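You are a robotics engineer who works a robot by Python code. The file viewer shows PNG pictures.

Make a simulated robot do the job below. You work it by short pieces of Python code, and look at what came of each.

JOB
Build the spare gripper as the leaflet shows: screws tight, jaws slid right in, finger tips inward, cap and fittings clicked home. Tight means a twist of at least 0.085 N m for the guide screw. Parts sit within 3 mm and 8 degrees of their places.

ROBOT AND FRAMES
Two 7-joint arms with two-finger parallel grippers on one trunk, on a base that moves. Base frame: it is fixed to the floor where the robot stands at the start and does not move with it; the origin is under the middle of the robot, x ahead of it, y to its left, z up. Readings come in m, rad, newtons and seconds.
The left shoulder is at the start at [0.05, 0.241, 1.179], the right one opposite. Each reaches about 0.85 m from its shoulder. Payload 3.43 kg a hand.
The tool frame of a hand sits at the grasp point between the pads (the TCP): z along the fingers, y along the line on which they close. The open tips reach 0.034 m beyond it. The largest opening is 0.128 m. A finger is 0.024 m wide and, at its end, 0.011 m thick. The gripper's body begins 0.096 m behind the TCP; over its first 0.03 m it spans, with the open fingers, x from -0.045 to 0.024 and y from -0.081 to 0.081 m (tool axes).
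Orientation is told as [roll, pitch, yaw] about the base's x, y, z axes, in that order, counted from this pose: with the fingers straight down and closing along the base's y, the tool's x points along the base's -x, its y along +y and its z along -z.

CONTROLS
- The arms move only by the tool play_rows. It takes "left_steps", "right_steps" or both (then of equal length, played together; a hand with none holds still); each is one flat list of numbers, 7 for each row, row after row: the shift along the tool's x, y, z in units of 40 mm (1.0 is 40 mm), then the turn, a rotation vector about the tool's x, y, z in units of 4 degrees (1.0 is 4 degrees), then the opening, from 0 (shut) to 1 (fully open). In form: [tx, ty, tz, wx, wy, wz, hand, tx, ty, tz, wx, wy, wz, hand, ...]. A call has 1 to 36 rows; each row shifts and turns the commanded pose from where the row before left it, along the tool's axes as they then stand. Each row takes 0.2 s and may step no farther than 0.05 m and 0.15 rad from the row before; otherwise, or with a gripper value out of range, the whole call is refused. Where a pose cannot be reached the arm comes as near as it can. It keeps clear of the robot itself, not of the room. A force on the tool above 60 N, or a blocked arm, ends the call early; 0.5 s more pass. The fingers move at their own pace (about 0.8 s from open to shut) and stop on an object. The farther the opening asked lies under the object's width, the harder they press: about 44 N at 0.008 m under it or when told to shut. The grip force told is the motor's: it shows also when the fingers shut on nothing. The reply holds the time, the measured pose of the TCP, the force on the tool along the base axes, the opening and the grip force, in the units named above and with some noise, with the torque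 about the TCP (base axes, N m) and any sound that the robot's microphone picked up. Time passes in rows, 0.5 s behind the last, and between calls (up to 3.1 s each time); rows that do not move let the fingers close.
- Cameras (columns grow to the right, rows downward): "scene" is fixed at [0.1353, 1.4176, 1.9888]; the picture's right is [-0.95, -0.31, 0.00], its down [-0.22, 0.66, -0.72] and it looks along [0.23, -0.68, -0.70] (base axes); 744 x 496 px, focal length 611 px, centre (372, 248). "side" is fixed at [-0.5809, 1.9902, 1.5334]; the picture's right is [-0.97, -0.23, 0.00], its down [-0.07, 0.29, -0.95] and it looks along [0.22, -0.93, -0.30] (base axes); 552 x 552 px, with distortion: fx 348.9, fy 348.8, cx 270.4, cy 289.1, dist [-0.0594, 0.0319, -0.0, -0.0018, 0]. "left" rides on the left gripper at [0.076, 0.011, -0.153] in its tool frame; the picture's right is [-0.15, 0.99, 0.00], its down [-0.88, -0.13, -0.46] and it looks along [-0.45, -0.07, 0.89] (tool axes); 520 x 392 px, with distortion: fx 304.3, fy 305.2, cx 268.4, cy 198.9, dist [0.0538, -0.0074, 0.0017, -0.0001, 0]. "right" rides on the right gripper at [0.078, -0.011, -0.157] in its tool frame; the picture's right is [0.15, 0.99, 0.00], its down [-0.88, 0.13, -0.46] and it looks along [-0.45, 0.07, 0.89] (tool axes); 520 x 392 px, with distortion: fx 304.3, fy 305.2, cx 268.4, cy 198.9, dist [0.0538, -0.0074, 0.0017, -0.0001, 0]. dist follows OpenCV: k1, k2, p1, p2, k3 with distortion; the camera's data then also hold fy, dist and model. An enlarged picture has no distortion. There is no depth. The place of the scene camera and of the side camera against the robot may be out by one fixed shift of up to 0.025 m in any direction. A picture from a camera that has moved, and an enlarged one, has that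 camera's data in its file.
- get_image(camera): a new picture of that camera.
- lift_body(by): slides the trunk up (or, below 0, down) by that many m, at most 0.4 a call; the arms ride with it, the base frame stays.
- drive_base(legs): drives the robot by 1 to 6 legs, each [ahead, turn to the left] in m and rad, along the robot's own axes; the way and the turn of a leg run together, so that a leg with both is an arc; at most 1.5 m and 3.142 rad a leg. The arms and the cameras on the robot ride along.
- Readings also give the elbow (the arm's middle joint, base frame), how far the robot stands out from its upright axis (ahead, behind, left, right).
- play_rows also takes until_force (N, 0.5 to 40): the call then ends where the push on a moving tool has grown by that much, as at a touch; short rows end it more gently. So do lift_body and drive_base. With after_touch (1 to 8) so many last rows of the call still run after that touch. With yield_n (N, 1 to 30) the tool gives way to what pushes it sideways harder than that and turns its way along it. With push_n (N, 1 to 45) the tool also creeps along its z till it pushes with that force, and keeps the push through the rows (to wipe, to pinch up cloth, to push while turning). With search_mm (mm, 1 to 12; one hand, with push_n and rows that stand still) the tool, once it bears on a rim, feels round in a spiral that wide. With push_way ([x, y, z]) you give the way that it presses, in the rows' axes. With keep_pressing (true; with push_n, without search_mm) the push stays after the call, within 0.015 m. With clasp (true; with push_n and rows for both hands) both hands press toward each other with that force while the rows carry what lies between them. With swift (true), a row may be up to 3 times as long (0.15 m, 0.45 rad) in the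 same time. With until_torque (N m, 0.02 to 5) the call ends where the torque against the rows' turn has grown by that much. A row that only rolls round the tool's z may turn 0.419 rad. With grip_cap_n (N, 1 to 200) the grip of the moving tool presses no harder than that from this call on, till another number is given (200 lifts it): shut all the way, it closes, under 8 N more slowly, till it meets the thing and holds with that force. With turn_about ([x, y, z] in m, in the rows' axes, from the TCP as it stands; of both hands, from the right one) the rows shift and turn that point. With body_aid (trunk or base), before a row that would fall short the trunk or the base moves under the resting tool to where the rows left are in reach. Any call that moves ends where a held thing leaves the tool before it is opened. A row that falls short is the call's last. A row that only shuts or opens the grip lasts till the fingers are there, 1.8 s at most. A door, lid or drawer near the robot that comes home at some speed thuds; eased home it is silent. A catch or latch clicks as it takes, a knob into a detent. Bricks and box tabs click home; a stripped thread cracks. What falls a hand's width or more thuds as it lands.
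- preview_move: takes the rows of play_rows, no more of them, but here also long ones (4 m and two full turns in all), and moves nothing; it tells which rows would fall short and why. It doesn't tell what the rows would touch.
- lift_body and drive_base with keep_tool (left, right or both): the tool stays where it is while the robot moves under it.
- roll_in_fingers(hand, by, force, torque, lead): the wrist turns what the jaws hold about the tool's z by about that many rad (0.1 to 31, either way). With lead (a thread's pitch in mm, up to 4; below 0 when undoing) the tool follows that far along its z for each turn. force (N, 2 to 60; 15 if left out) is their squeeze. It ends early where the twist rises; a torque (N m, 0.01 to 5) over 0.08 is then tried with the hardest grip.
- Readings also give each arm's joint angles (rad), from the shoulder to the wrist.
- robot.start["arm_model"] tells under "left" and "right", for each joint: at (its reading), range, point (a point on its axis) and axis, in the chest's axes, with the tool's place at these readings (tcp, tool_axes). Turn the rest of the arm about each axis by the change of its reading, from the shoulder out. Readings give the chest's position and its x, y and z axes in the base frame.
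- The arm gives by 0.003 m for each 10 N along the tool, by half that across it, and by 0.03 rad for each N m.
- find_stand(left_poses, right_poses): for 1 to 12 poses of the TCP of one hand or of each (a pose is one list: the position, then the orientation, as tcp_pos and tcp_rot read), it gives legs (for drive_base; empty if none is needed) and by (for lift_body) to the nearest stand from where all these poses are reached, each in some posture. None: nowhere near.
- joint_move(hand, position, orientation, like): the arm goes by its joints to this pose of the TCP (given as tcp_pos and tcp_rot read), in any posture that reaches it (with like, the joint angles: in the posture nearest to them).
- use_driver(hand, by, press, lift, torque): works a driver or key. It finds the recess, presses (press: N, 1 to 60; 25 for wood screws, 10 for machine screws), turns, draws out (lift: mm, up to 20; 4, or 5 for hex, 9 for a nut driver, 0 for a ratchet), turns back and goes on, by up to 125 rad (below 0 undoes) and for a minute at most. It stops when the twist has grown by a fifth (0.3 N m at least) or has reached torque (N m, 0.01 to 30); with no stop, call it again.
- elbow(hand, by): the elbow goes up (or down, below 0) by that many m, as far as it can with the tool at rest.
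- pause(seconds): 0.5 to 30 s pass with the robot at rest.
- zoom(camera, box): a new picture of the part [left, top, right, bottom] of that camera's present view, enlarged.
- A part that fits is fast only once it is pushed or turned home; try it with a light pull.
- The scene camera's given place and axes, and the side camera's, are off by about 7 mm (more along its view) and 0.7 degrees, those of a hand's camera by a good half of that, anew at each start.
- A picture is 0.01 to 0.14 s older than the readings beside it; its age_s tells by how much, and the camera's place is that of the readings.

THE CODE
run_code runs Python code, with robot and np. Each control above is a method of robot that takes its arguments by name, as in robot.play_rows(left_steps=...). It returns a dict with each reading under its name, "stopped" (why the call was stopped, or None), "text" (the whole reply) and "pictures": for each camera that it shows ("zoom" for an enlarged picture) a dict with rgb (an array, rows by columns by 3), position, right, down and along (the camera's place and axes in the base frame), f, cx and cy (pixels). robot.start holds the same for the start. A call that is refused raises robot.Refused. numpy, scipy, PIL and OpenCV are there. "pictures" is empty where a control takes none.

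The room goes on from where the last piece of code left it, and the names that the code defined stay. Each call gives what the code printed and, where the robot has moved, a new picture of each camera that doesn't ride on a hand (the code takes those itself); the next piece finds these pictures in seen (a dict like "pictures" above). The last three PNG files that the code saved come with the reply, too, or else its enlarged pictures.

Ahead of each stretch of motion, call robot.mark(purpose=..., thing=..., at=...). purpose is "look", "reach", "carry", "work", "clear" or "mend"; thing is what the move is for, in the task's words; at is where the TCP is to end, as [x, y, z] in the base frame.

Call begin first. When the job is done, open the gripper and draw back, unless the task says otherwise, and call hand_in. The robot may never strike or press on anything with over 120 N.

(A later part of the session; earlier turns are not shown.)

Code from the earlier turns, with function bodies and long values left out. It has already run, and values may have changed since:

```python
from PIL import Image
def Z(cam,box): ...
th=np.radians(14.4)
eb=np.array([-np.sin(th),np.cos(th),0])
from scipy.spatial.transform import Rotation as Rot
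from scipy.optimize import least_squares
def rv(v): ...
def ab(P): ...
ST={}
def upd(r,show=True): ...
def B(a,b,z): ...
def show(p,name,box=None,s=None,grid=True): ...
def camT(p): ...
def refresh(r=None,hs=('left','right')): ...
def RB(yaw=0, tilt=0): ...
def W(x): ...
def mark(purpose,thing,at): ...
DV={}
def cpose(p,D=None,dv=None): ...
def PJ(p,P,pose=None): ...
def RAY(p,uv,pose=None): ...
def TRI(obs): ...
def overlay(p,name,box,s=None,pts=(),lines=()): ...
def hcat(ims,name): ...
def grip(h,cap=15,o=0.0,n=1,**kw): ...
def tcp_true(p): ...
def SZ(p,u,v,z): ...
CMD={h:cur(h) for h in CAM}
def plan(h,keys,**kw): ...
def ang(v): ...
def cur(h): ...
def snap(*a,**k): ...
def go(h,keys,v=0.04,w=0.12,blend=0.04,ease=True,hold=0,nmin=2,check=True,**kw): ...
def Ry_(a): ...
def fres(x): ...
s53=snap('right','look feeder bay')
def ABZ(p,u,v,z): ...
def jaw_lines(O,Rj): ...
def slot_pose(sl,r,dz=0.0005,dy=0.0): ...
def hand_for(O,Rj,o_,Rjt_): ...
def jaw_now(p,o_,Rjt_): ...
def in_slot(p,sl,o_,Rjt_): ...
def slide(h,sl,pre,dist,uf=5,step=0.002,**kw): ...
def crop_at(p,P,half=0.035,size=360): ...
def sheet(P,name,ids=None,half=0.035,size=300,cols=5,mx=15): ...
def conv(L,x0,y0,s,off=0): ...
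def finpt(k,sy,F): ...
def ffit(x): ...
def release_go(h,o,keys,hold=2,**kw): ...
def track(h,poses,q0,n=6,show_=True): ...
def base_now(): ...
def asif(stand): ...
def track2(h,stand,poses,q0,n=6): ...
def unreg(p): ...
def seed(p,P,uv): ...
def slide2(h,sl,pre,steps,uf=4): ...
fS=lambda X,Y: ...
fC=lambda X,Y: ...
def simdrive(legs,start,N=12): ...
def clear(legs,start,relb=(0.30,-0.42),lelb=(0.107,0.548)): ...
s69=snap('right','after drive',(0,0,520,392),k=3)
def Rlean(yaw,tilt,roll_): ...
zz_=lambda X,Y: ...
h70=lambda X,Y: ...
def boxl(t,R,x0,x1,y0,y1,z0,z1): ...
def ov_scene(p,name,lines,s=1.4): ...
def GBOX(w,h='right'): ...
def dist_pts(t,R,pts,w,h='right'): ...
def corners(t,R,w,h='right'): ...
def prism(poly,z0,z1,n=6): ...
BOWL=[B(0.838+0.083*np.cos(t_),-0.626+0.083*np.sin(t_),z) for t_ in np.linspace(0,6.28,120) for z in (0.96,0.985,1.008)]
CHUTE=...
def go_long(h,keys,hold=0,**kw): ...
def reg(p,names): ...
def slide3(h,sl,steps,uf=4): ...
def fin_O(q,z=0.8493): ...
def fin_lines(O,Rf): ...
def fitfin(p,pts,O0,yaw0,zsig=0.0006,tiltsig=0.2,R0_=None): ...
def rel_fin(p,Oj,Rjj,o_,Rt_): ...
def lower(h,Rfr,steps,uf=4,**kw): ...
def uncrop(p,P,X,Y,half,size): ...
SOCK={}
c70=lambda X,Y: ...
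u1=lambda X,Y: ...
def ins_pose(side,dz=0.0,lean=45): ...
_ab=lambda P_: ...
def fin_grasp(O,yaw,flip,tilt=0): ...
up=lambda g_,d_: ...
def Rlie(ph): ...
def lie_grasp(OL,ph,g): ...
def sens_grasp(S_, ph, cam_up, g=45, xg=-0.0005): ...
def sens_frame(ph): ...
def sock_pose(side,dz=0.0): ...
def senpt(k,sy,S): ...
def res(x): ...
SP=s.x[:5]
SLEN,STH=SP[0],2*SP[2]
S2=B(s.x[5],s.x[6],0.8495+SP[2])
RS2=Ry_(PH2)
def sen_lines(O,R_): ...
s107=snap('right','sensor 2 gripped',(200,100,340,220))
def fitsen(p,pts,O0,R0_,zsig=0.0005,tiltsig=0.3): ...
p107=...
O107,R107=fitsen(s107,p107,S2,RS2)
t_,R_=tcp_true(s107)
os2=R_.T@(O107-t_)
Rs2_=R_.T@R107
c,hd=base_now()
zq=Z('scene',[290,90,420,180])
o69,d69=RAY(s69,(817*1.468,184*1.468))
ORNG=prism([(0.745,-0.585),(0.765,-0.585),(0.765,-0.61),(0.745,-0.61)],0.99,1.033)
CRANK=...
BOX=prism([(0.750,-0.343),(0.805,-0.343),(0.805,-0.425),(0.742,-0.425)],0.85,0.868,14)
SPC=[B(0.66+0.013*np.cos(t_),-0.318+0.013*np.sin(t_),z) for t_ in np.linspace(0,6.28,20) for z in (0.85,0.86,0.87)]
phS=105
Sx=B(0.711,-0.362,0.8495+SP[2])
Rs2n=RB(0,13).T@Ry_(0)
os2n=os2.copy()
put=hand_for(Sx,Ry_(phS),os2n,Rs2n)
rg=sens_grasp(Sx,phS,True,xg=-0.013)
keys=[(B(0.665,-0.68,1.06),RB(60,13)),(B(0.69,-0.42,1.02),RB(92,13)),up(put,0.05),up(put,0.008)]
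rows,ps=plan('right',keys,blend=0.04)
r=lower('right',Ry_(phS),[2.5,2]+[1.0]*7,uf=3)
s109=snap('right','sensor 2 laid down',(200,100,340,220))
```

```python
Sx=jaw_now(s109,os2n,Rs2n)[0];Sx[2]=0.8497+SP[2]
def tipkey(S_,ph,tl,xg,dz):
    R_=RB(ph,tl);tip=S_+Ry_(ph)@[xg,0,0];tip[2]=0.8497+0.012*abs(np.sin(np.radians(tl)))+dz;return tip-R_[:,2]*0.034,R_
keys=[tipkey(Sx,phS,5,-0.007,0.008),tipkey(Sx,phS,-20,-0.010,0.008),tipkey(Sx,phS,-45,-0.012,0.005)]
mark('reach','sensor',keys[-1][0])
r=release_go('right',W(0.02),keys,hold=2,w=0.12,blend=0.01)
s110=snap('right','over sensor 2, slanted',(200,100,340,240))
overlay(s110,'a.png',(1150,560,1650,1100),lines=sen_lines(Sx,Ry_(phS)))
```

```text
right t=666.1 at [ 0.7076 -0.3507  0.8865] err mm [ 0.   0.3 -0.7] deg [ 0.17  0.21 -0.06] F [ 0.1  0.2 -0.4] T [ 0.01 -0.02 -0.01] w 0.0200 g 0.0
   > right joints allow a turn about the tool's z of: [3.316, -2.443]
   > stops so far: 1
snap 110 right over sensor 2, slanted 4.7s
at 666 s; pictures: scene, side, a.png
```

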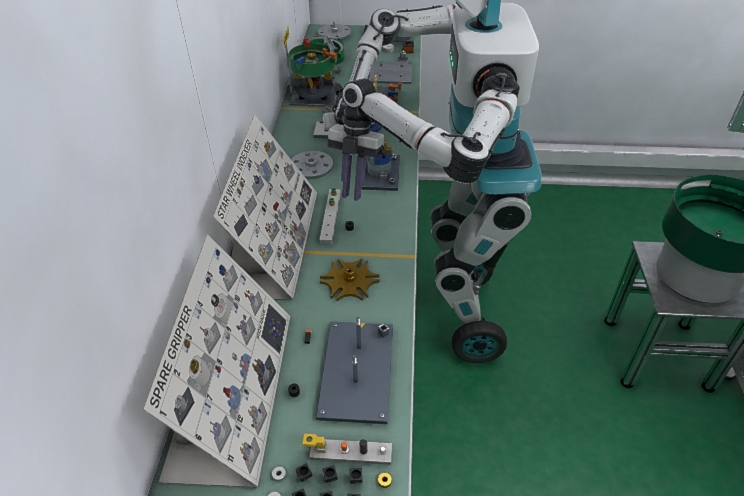

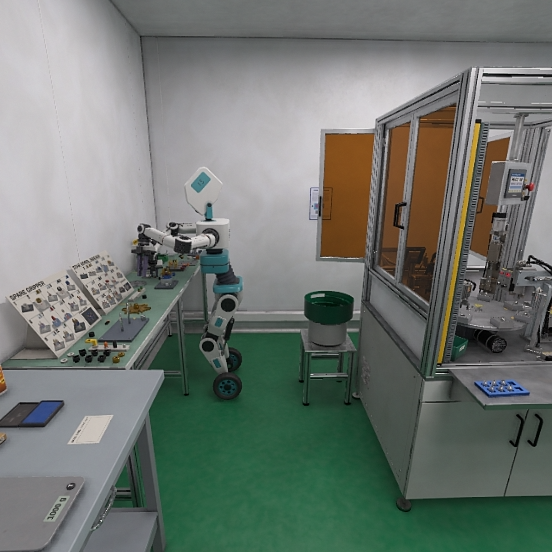

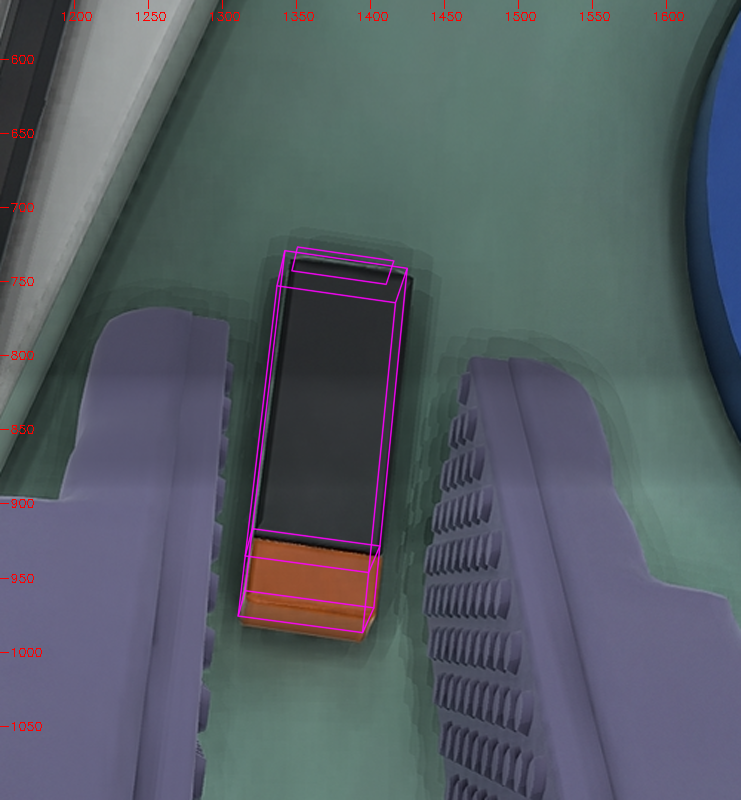

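```python
r=lower('right',Ry_(phS),[(0,0.2,-2),1.5]+[0.7]*6,uf=2.5)
t_,R_=cur('right');print('tip centre z',(t_+R_[:,2]*0.034)[2])
r=grip('right',cap=45,o=0.0,n=2)
s111=snap('right','sensor 2 slanted grip',(200,100,340,240))
show(s111,'a.png',(1250,720,1510,1060))
```

```text
right t=667.6 at [ 0.7073 -0.351   0.8819] F [ 0.6 -0.7 -0.1] T [-0.01 -0.05 -0.05] w 0.0200 g 0.0
   > right joints allow a turn about the tool's z of: [3.491, -2.443]
   > stops so far: 1
   > stopped in row 5 (right hand): the force on the tool changed by as much as was asked; the commanded pose now lies on the row's line, as far along as the tool got
   STOPPED stopped in row 5 (right hand): the force on the tool changed by as much as was asked; the commanded pose now lies on the row's line, as far along as the tool got
moved mm [-0.3 -0.3 -4.6] mean force None
frame: moved [-0.2  0.3 -4.6] F [-0.8 -0.4 -0.1] T [-0.04  0.02 -0.05]
tip centre z 0.8577861961073403
right t=668.5 at [ 0.7073 -0.3509  0.882 ] F [0.3 0.2 0.1] T [ 0.01  0.03 -0.03] w 0.0108 g 44.6
   > right joints allow a turn about the tool's z of: [3.491, -2.443]
   > stops so far: 1
snap 111 right sensor 2 slanted grip 5.6s
at 669 s; pictures: scene, side, a.png
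```

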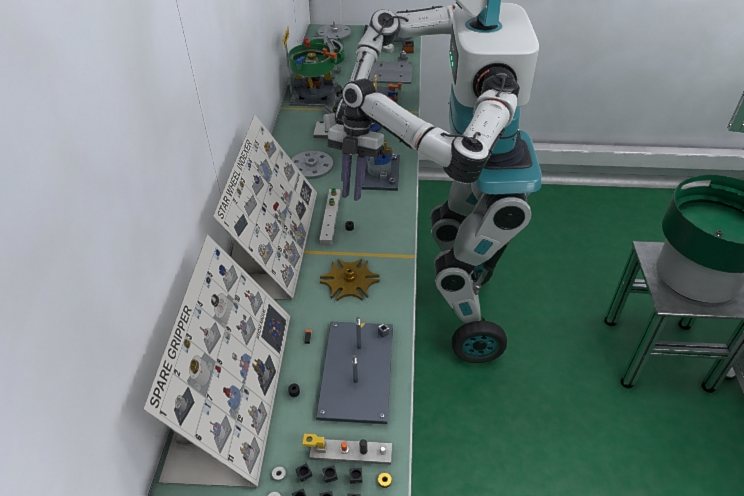

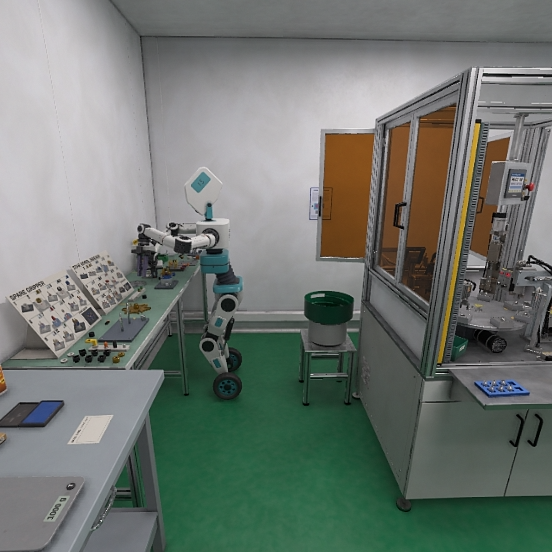

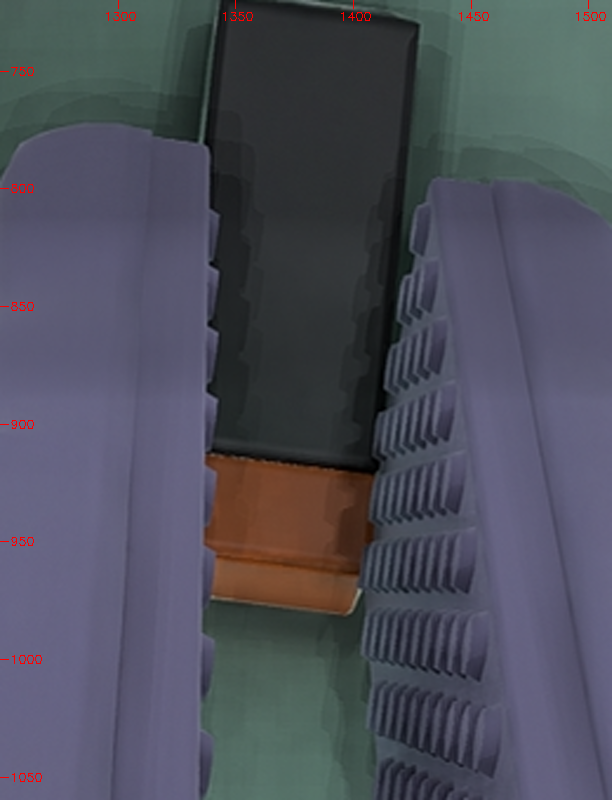

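```python
hcat([show(s110,None,(1280,700,1480,1020),2.5),show(s111,None,(1280,700,1480,1020),2.5)],'a.png')
```

```text
at 669 s; pictures: a.png
```

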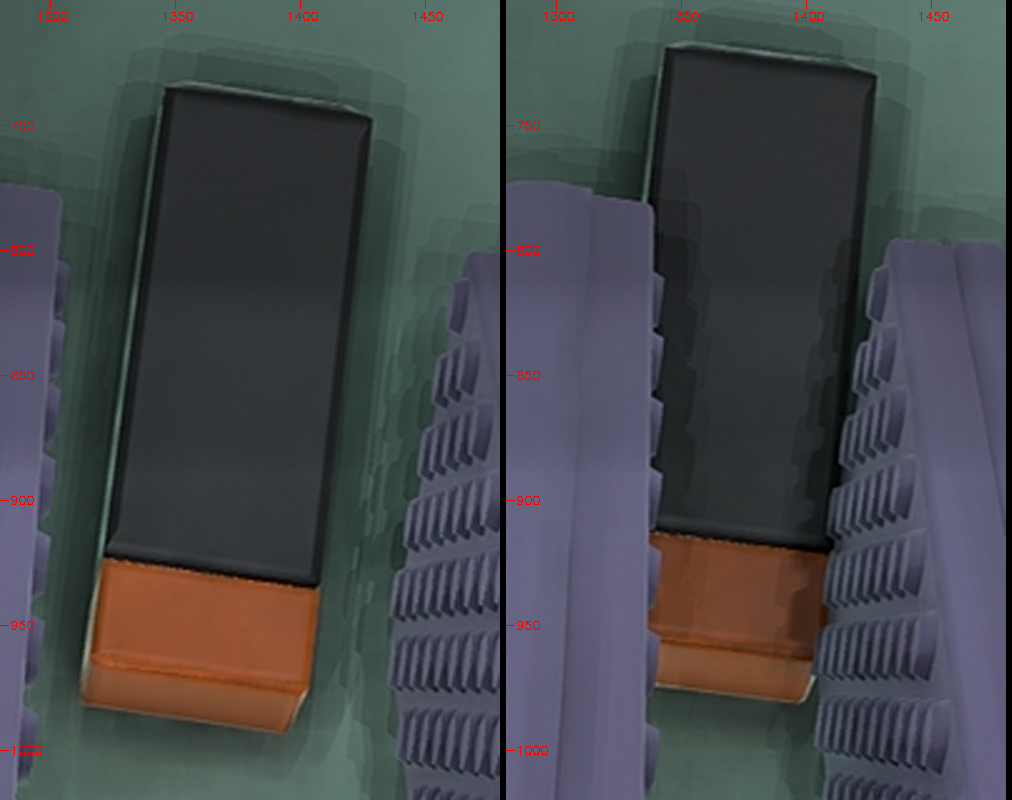

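```python
def fitgen(p,pts,lns,O0,R0_,sig):
    # pts: (model point,u,v); lns: (model A, model B,u,v); sig: 6 priors (base xyz, model rot)
    def res(x):
        O=O0+x[:3];Rj=R0_@rv(x[3:]);P_=lambda v:PJ(p,O+Rj@np.array(v))
        e=[P_(m)-(u,v) for m,u,v in pts];l=[]
        for A,Bq,u,v in lns:
            qa,qb=P_(A),P_(Bq);d_=(qb-qa)/np.linalg.norm(qb-qa);l.append(d_[0]*(v-qa[1])-d_[1]*(u-qa[0]))
        return np.r_[np.ravel(e)/0.7,np.array(l)/0.7,x/np.array(sig)]
    s=least_squares(res,np.zeros(6),x_scale=1e-3);x=s.x
    print('shift mm',np.round(ab(x[:3]*1000),2),'rot',np.round(np.degrees(x[3:]),2),'res',np.round(s.fun[:-6]*0.7,1))
    return O0+x[:3],R0_@rv(x[3:])
def senobs(P_,L_,x0,y0,sc,off=0):
    return [(senpt(k,sy,SP),u,v) for k,sy,u,v in conv(P_,x0,y0,sc,off)],[(senpt(k,1,SP),senpt(k,-1,SP),u,v) for k,sy,u,v in conv(L_,x0,y0,sc,off)]
D_=np.radians(1)
O110,R110=fitgen(s110,*senobs([('s',-1,166,87),('s',1,372,119),('m',-1,103,558),('m',1,320,588),('e',-1,93,662),('e',1,309,692),('eb',-1,80,702),('eb',1,287,734)],[],1280,700,2.5),Sx,Ry_(phS),[1,1,0.0005,0.2*D_,0.2*D_,1])
O111,R111=fitgen(s111,*senobs([('s',-1,667,47),('s',1,877,75),('eb',1,801,703)],[('m',0,740,541),('e',0,740,651)],1280,700,2.5,506),O110,R110,[0.003,0.003,0.0004,1*D_,0.5*D_,1])
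t_,R_=tcp_true(s111);osR=R_.T@(O111-t_);RsR_=R_.T@R111;print(np.round(osR*1000,2),np.round(RsR_,3))
O,Rs_=sock_pose('R',0.018+0.007);tp,Rh=hand_for(O-eb*0.004,Rs_,osR,RsR_)
HOUS=[B(0.5734+0.036*np.cos(t_),-0.1678+0.036*np.sin(t_),z) for t_ in np.linspace(0,6.28,150) for z in np.linspace(0.86,0.9254,20)]
JAWS=[P_ for sl in (60,-60,180) for L in jaw_lines(*slot_pose(sl,0.031,0))+fin_lines(*slot_pose(sl,0.031,0.02)) for A,Bq in zip(L[:-1],L[1:]) for P_ in (A,(A+Bq)/2)]
PRT={k_:[B(c_[0]+0.0095*np.cos(t_),c_[1]+0.0095*np.sin(t_),z) for t_ in np.linspace(0,6.28,24) for z in (0.865,0.871)] for k_,c_ in (('R',(0.5316,-0.23)),('L',(0.5317,-0.1054)))}
SKT={k_:prism([(S_[0]+sa*0.0093,S_[1]+sb*0.0072) for sa,sb in ((1,1),(1,-1),(-1,-1),(-1,1))],0.87,0.879,12) for k_,S_ in SOCK.items()}
fin_=hand_for(*sock_pose('R'),osR,RsR_)
print({k_:dist_pts(*fin_,P_,0.011) for k_,P_ in (('housing',HOUS),('jaws',JAWS),('port',PRT['R']),('socket',SKT['R']),('crank',CRANK),('spacer',SPC))})
p0,Rc=CMD['right']
keys=[(p0+[0,0,0.04],Rc),(B(0.63,-0.30,0.985),RB(95,5)),(tp+B(0.005,-0.02,0.02),Rh),(tp,Rh)]
rows,ps=plan('right',keys,blend=0.03,v=0.03)
print(len(rows),[min(dist_pts(k_[0],k_[1],P_,0.011) for k_ in ps) for P_ in (HOUS,JAWS,CRANK,SPC)])
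print([ab(k_[0]+k_[1]@(osR+RsR_@[-SLEN,0,0])).round(3).tolist() for k_ in ps[::2]])
```

```text
shift mm [-0.48  0.76 -0.09] rot [-0.04  0.05 -0.69] res [-0.2  0.1 -0.1  0.1  0.7 -0.6 -0.   0.1 -0.7 -0.3 -0.3  0.3 -0.3  0.6  0.9 -0.1]
shift mm [ 0.15 -0.37 -0.06] rot [0.27 0.03 0.65] res [-0.2 -0.4  0.1  0.3  0.1  0.2  0.3 -0.4]
[-11.9   -0.08  28.58] [[-0.711  0.002  0.703]
 [ 0.001  1.    -0.002]
 [-0.703 -0.001 -0.711]]
{'housing': (np.float64(2.5), 'f2'), 'jaws': (np.float64(13.7), 'f2'), 'port': (np.float64(4.9), 'f1'), 'socket': (np.float64(2.0), 'f1'), 'crank': (np.float64(41.9), 'cam'), 'spacer': (np.float64(91.3), 'f2u')}
19 [(np.float64(6.4), 'f2'), (np.float64(8.4), 'f2'), (np.float64(27.1), 'f1'), (np.float64(25.3), 'f1u')]
[[0.72, -0.397, 0.863], [0.71, -0.388, 0.894], [0.689, -0.37, 0.902], [0.668, -0.349, 0.91], [0.647, -0.327, 0.92], [0.626, -0.304, 0.923], [0.606, -0.281, 0.918], [0.586, -0.259, 0.911], [0.566, -0.234, 0.902], [0.559, -0.215, 0.886]]
at 669 s; pictures: none, as the robot has not moved
```

```python
mark('carry','sensor',fin_[0])
r=go('right',keys,blend=0.03,v=0.03,hold=4)
assert not r['stopped']
s112=snap('right','sensor 2 over socket',(150,60,400,260))
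def sock_lines(side):
    S_=SOCK[side];C_=B(*S_[:3]);rect=lambda a_,b_,z:[(a_,b_,z),(a_,-b_,z),(-a_,-b_,z),(-a_,b_,z),(a_,b_,z)]
    return [C_+np.array(L)@Ry_(0).T for L in (rect(S_[3],S_[4],0),rect(0.0076,0.0054,0),rect(S_[3],S_[4],-0.018))]
On,Rn_=jaw_now(s112,osR,RsR_)
overlay(s112,'a.png',(1150,480,1650,1080),lines=sen_lines(On,Rn_)+sock_lines('R'))
show(s112,'b.png',(1150,480,1650,1080))
```

```text
right t=673.2 at [ 0.5589 -0.2435  0.9353] err mm [-0.3 -0.   1.8] deg [-0.05 -0.14  0.27] F [0.1 0.6 0.2] T [-0.01  0.   -0.04] w 0.0107 g 44.6
   > right joints allow a turn about the tool's z of: [3.491, -6.109]
   > stops so far: 1
snap 112 right sensor 2 over socket 13.0s
at 673 s; pictures: scene, side, a.png, b.png
```

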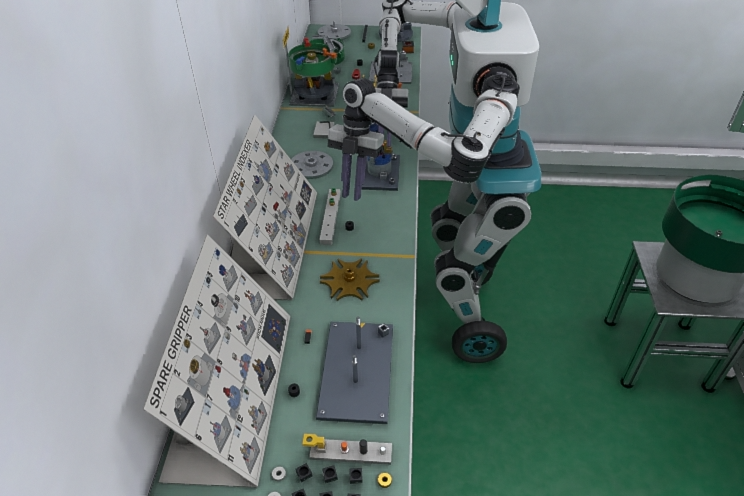

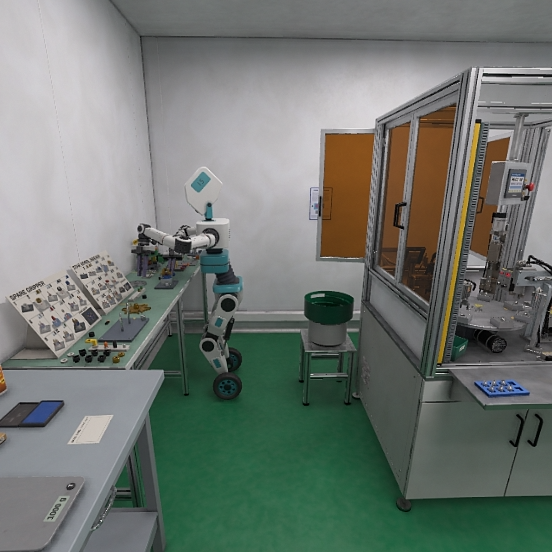

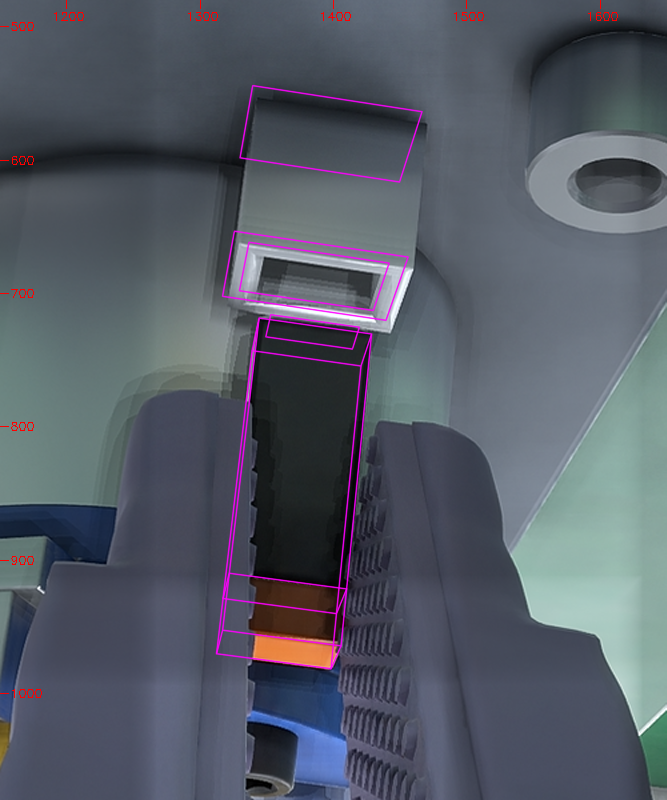

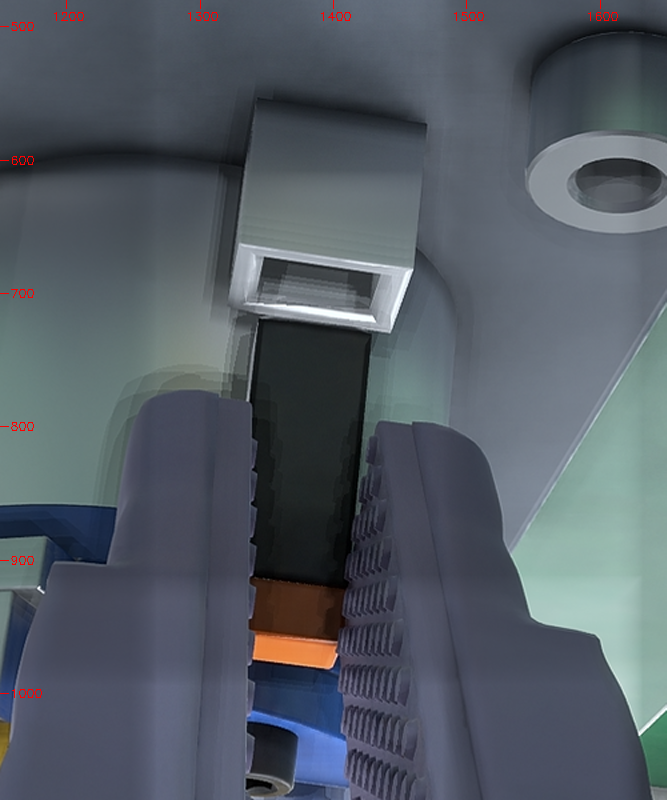

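```python
def regpts(p,obs,sig=0.0008):
    DV[p['id']]=np.zeros(6)
    def res(x):
        ps_=cpose(p,dv=np.r_[x,0,0,0]);return np.r_[np.ravel([PJ(p,P_,ps_)-(u,v) for P_,u,v in obs])/1.0,x/sig]
    s=least_squares(res,np.zeros(3),x_scale=1e-3);DV[p['id']]=np.r_[s.x,0,0,0]
    print('cam shift (bench) mm',np.round(ab(camT(p)[1]@s.x*1000),2),'res',np.round(s.fun[:-3],1))
def skp(side,sa,sb,dz=0):
    S_=SOCK[side];return B(S_[0]+sa*S_[3],S_[1]+sb*S_[4],S_[2]+dz)
dsp=lambda X,Y,x0,y0,sc:(x0+(X+.5)/sc-.5,y0+(Y+.5)/sc-.5)
d1=lambda X,Y:dsp(X,Y,1150,480,800/600)
regpts(s112,[(skp('R',1,-1),*d1(239,242)),(skp('R',-1,-1),*d1(415,268)),(skp('R',-1,1),*d1(391,333)),(skp('R',1,1),*d1(229,306))])
for X,Y,sa in ((257,98,1),(427,123,-1)):
    o_,d_=RAY(s112,d1(X,Y));P_=o_+d_*((SOCK['R'][1]-SOCK['R'][4]-o_@eb)/(d_@eb));print('socket foot',ab(P_))
def rel_sock(p,side,o_,Rt_):
    On,Rn_=jaw_now(p,o_,Rt_);bot=On+Rn_@[-SLEN,0,0];q=ab((bot-B(*SOCK[side][:3]))*1000)
    w=np.degrees(ab(Rot.from_matrix(Rn_@sock_pose(side)[1].T).as_rotvec()));print('sensor foot rel. socket top mm',np.round(q,2),'rot',np.round(w,2));return q
q=rel_sock(s112,'R',osR,RsR_)
On,Rn_=jaw_now(s112,osR,RsR_)
overlay(s112,'a.png',(1280,530,1500,780),lines=sen_lines(On,Rn_)[2:4]+sock_lines('R'))
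```

```text
cam shift (bench) mm [ 0.83 -0.24 -1.14] res [ 0.9  0.3 -0.7  0.2  0.4 -1.6 -0.7  0.7]
socket foot [ 0.5688 -0.218   0.8612]
socket foot [ 0.55  -0.218  0.861]
sensor foot rel. socket top mm [ 0.56 -4.32  7.64] rot [-0.05 -0.14  0.27]
at 673 s; pictures: a.png
```

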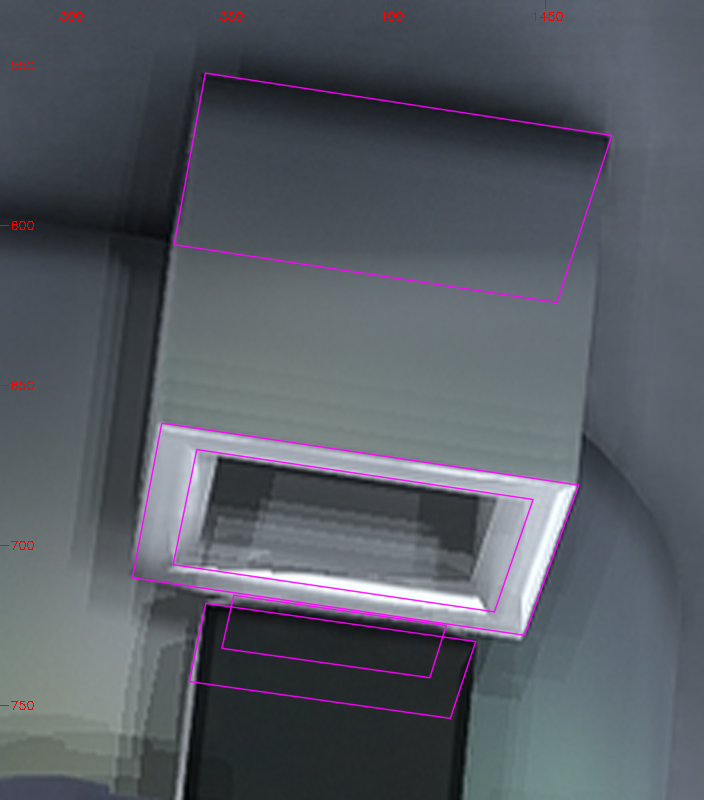

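```python
r=lower('right',Ry_(0),[(-0.25,1.9,-2.2),(-0.2,1.9,-2.2),(0,0.2,-0.6),0,0],uf=3)
s113=snap('right','sensor 2 at mouth',(200,90,340,220))
On,Rn_=jaw_now(s113,osR,RsR_);q=rel_sock(s113,'R',osR,RsR_)
overlay(s113,'a.png',(1280,560,1500,800),lines=sen_lines(On,Rn_)[2:4]+sock_lines('R'))
```

```text
right t=674.4 at [ 0.559  -0.2393  0.929 ] F [-0.5  0.1 -0.3] T [-0.01  0.02 -0.02] w 0.0107 g 43.7
   > right joints allow a turn about the tool's z of: [3.491, -6.109]
   > stops so far: 1
moved mm [ 0.1  4.2 -6.3] mean force [-0.313  -0.0126 -0.21  ]
frame: moved [ 0.1  4.2 -6.3] F [-0.5  0.1 -0.3] T [-0.01  0.02 -0.02]
snap 113 right sensor 2 at mouth 4.3s
sensor foot rel. socket top mm [-0.14  0.16  2.47] rot [-0.06 -0.23  0.26]
at 674 s; pictures: scene, side, a.png
```

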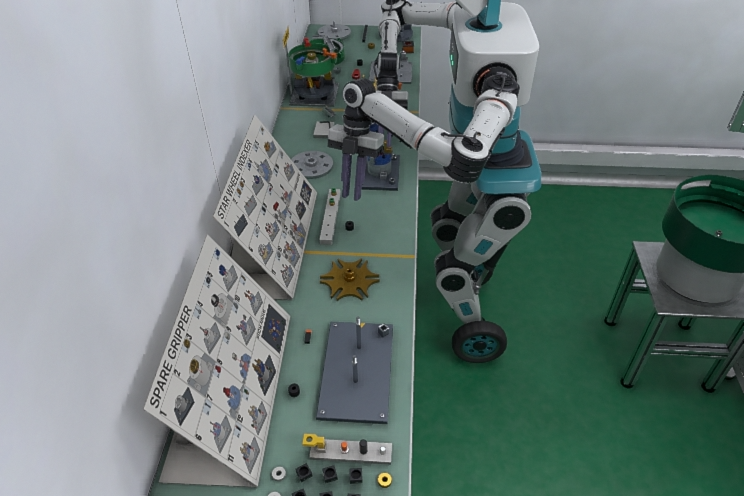

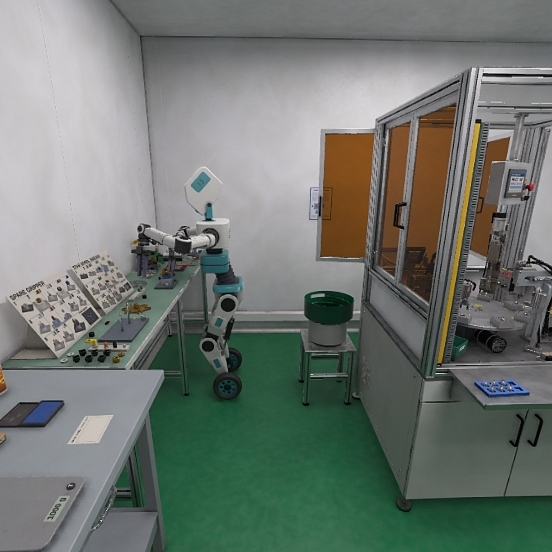

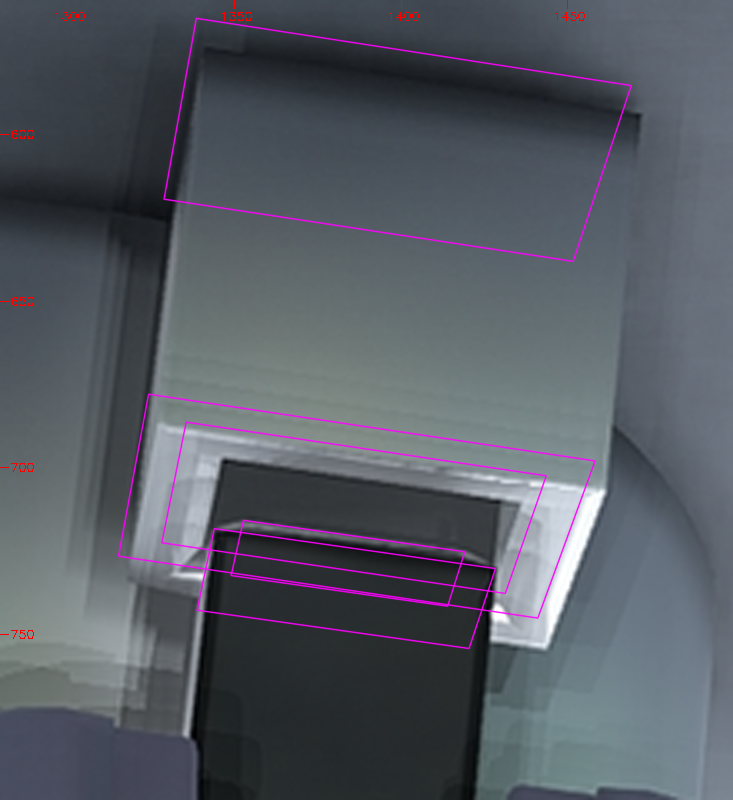

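```python
print(ST['text'] if 'text' in ST else ST.keys())
print(ab(cur('right')[0]))
```

```text
time_s: 674.4
left_tcp_pos: [0.5725, 0.2796, 1.0293]
left_tcp_rot: [0.002, -0.26, 1.512]
left_wrist_force: [0.0, -0.5, 0.6]
left_mean force: [0.01, -0.16, 0.13]
left_ft_torque: [0.01, 0.01, 0.02]
left_gripper_width: 0.0207
left_finger_force: 0.0
left_joint angles: [1.653, 1.26, -1.407, 1.93, -1.717, 1.862, -1.318]
left_elbow: [0.2909, 0.3119, 1.1911]
right_tcp_pos: [0.6007, -0.0916, 0.9291]
right_tcp_rot: [-0.004, -0.79, 1.825]
right_wrist_force: [-0.5, 0.0, -0.3]
right_mean force: [-0.3, -0.09, -0.21]
right_ft_torque: [-0.02, 0.02, -0.02]
right_gripper_width: 0.0107
right_finger_force: 43.7
right_joint angles: [1.389, 0.646, -1.686, 2.176, 1.283, -0.682, 0.054]
right_elbow: [0.7081, -0.5461, 1.1295]
right joints allow a turn about the tool's z of: [3.491, -6.109]
trunk travel left (down, up): [-0.349, 0.052]
robot x, y, heading: [0.2923, -0.2451, 0.307]
stands out: [0.484, 0.28, 0.594, 0.473]
chest position: [0.2945, -0.2443, 1.1784]
chest axes: [[0.9537, 0.3009, 0.0], [-0.3009, 0.9537, 0.0], [0.0, 0.0, 1.0]]
stops so far: 1
[ 0.559  -0.2393  0.929 ]
at 674 s; pictures: none, as the robot has not moved
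```

```python
q=rel_sock(s113,'R',osR,RsR_)
On,Rn=jaw_now(s113,osR,RsR_)
c=PJ(s113,B(*SOCK['R'][:3]));print(c)
box=(c[0]-45,c[1]-45,c[0]+45,c[1]+45)
a=overlay(s113,None,box,s=8,lines=sen_lines(On,Rn)+sock_lines('R'))
b=overlay(s113,None,box,s=8)
Image.fromarray(np.hstack([a,b])).save('o.png')
Image.fromarray(s113['rgb']).save('full.png')
print(s113['rgb'].shape)
```

```text
sensor foot rel. socket top mm [-0.14  0.16  2.47] rot [-0.06 -0.23  0.26]
[1384.47248  712.49866]
(1100, 2600, 3)
at 674 s; pictures: o.png
```

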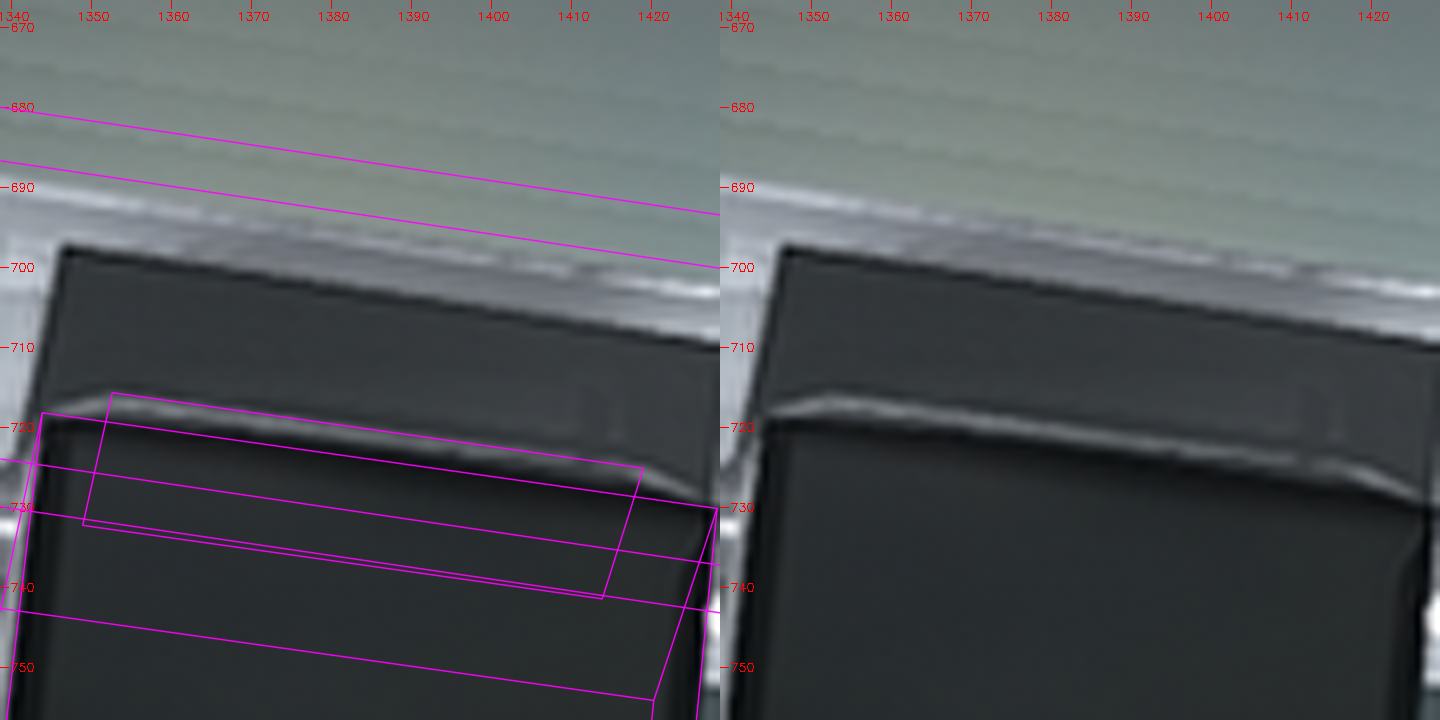

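```python
box=(c[0]-150,c[1]-150,c[0]+150,c[1]+250)
a=overlay(s113,None,box,s=2.2,lines=sen_lines(On,Rn)+sock_lines('R'))
b=overlay(s113,None,box,s=2.2)
Image.fromarray(np.hstack([a,b])).save('o.png')
show(s113,'f2.png',(0,0,2600,1100),0.5)
```

```text
at 674 s; pictures: o.png, f2.png
```

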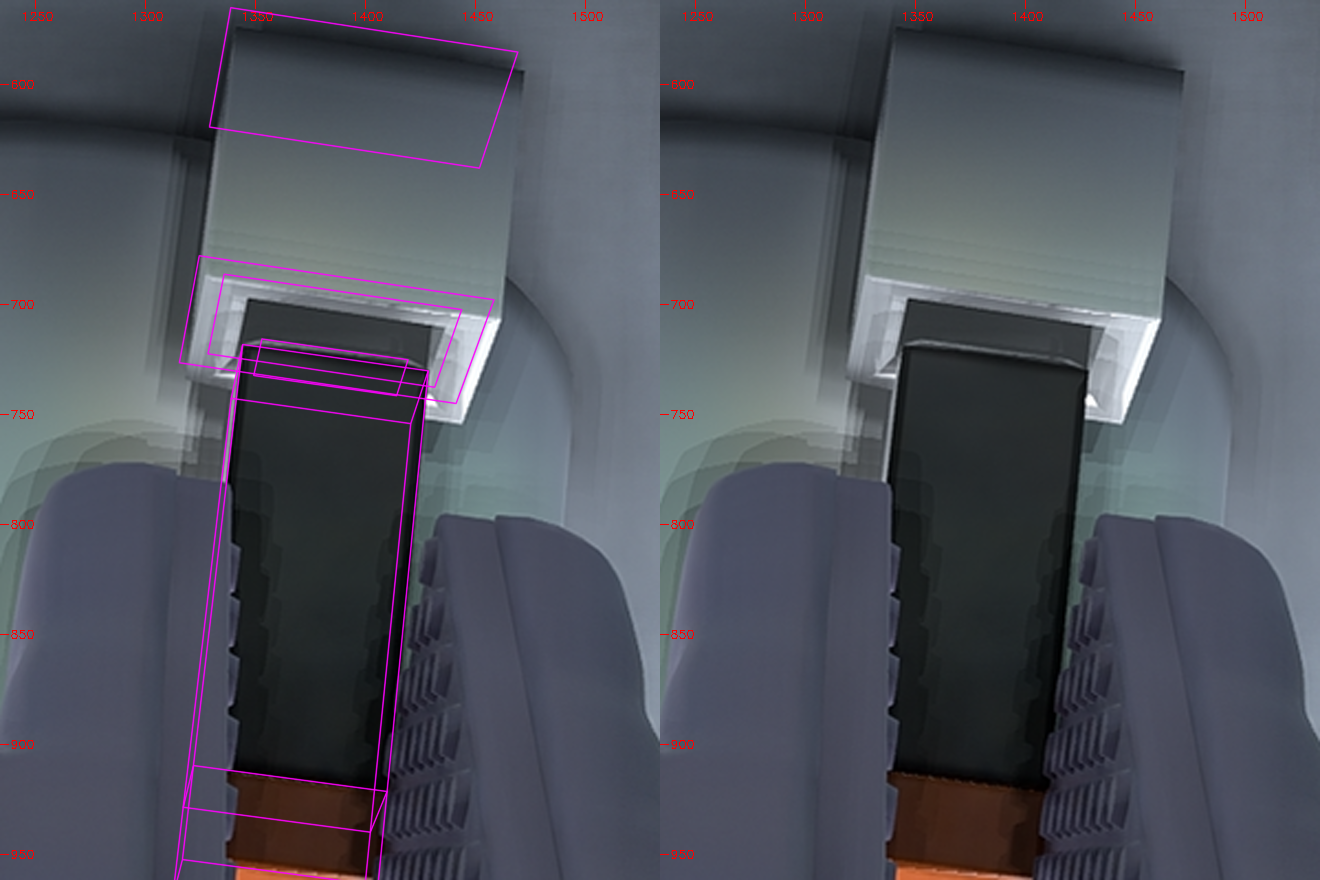

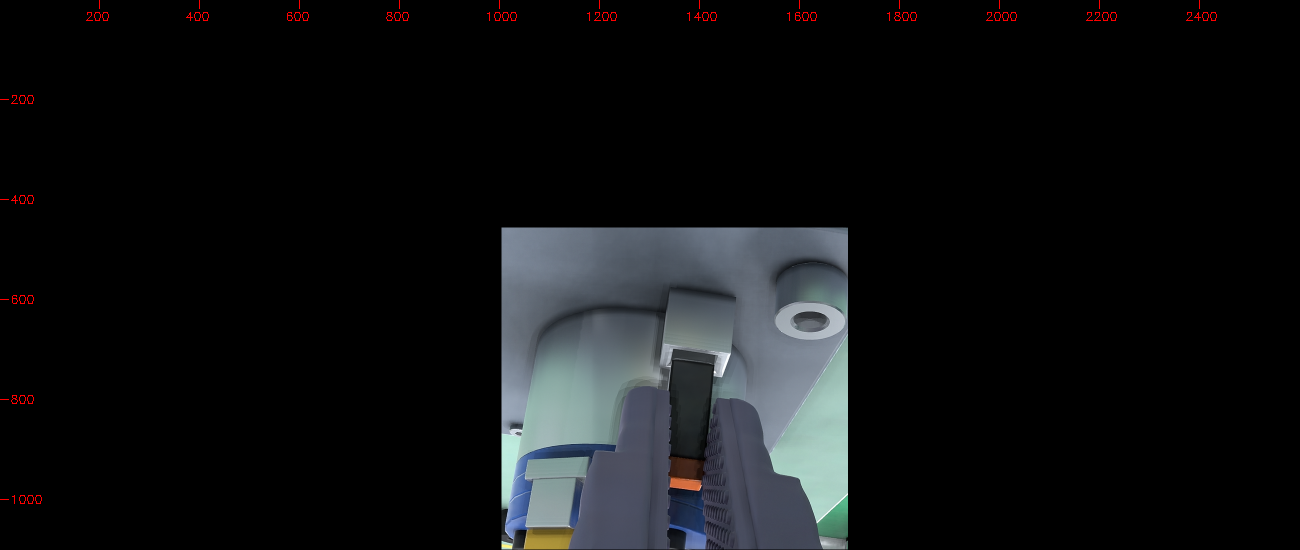

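```python
p0=cur('right')[0]
mark('carry','sensor',p0-np.array([0,0,0.020]))
r=lower('right',Ry_(0),[1,1.5,1.5,2,3,3,3,2.5,1.5,1,1,0.7,0.7],uf=3.5)
s114=snap('right','s114',(1000,450,1700,1100)) if False else None
```

```text
right t=675.8 at [ 0.5592 -0.2392  0.9253] F [ 0.3  0.1 -0.1] T [0.   0.   0.01] w 0.0107 g 44.2
   > right joints allow a turn about the tool's z of: [3.491, -5.934]
   > stops so far: 1
   > stopped in row 5 (right hand): the force on the tool changed by as much as was asked; the commanded pose now lies on the row's line, as far along as the tool got
   STOPPED stopped in row 5 (right hand): the force on the tool changed by as much as was asked; the commanded pose now lies on the row's line, as far along as the tool got
moved mm [ 0.2  0.1 -3.7] mean force None
frame: moved [ 0.2  0.1 -3.7] F [ 0.3  0.1 -0.1] T [0.   0.   0.01]
at 676 s; pictures: scene, side
```

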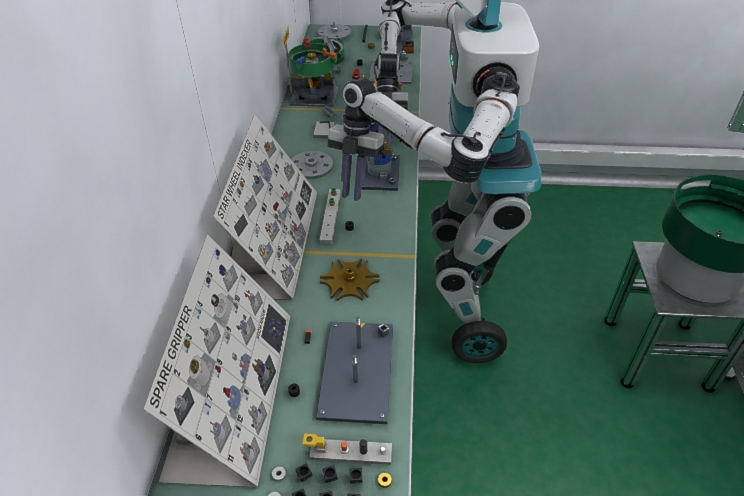

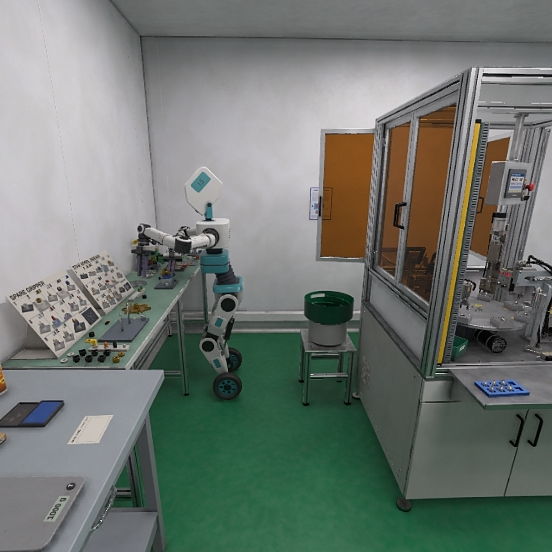

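```python
s114=snap('right','s114',(220,90,340,220))
box=(c[0]-110,c[1]-120,c[0]+110,c[1]+100)
a=overlay(s113,None,box,s=3.2)
b=overlay(s114,None,box,s=3.2)
Image.fromarray(np.hstack([a,b])).save('o.png')
print(r['text'])
```

```text
snap 114 right s114 4.8s
time_s: 675.8
left_tcp_pos: [0.5725, 0.2796, 1.0293]
left_tcp_rot: [0.002, -0.26, 1.512]
left_wrist_force: [-0.3, 0.7, -0.2]
left_ft_torque: [-0.03, 0.0, 0.01]
left_gripper_width: 0.0207
left_finger_force: 0.0
left_joint angles: [1.653, 1.26, -1.407, 1.93, -1.717, 1.862, -1.318]
left_elbow: [0.2909, 0.3119, 1.1911]
right_tcp_pos: [0.6014, -0.092, 0.9255]
right_tcp_rot: [-0.002, -0.788, 1.826]
right_wrist_force: [0.3, 0.2, -0.1]
right_ft_torque: [0.0, 0.0, 0.01]
right_gripper_width: 0.0107
right_finger_force: 44.2
right_joint angles: [1.382, 0.644, -1.689, 2.173, 1.274, -0.681, 0.054]
right_elbow: [0.7105, -0.5445, 1.1281]
right joints allow a turn about the tool's z of: [3.491, -5.934]
trunk travel left (down, up): [-0.35, 0.051]
robot x, y, heading: [0.2923, -0.2451, 0.307]
stands out: [0.484, 0.28, 0.594, 0.472]
chest position: [0.2945, -0.2444, 1.1784]
chest axes: [[0.9537, 0.3009, 0.0], [-0.3009, 0.9537, 0.0001], [0.0, -0.0001, 1.0]]
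stops so far: 1
stopped in row 5 (right hand): the force on the tool changed by as much as was asked; the commanded pose now lies on the row's line, as far along as the tool got
at 676 s; pictures: o.png
```

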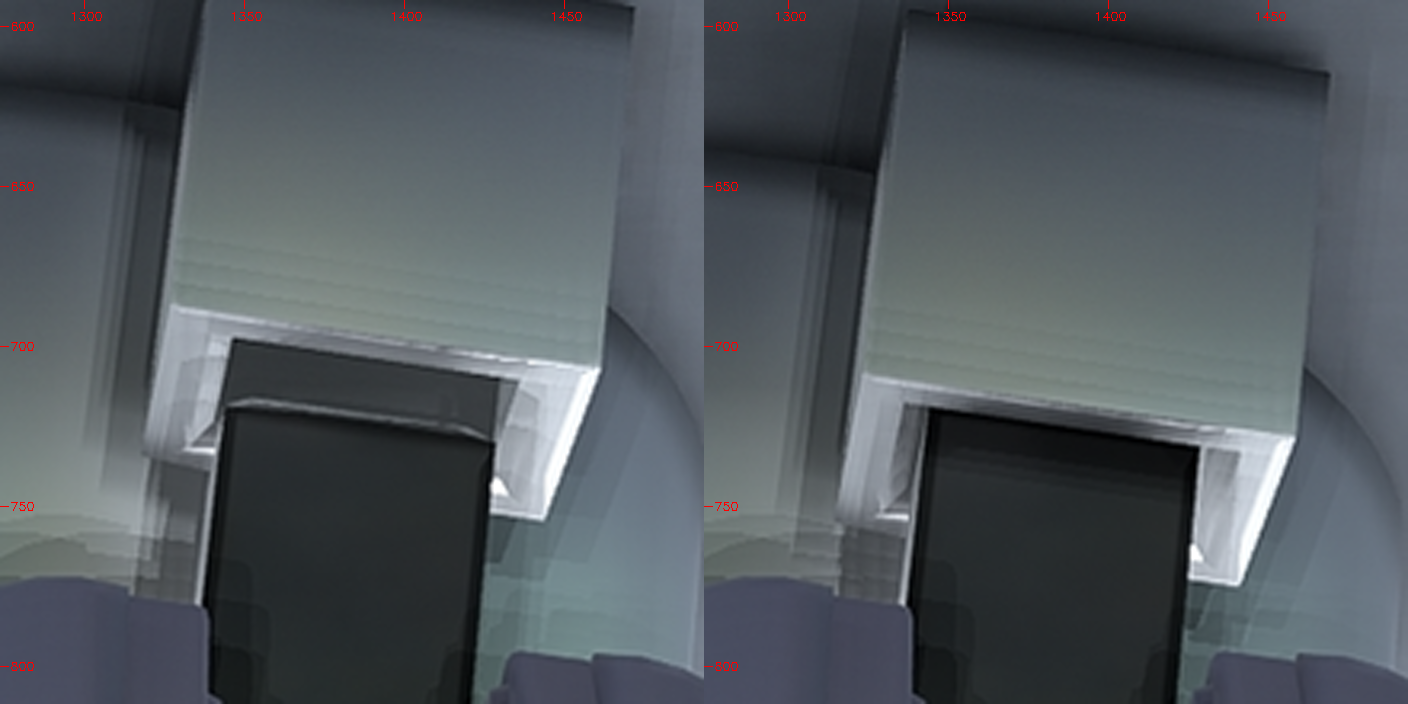

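```python
r=lower('right',Ry_(0),[1,1,1.5,2,2.5,2.5,2,1.5,1,1,0.7,0.7],uf=6,yield_n=1.5)
```

```text
right t=677.1 at [ 0.559  -0.239   0.9248] F [-0.1 -0.6 -0.9] T [-0.05 -0.02 -0.03] w 0.0107 g 44.0
   > right joints allow a turn about the tool's z of: [3.491, -5.934]
   > stops so far: 1
   > stopped in row 4 (right hand): the force on the tool changed by as much as was asked; the commanded pose now lies on the row's line, as far along as the tool got
   STOPPED stopped in row 4 (right hand): the force on the tool changed by as much as was asked; the commanded pose now lies on the row's line, as far along as the tool got
moved mm [-0.2  0.2 -0.5] mean force None
frame: moved [-0.2  0.2 -0.5] F [-0.1 -0.6 -0.9] T [-0.05 -0.02 -0.03]
at 677 s; pictures: scene, side
```

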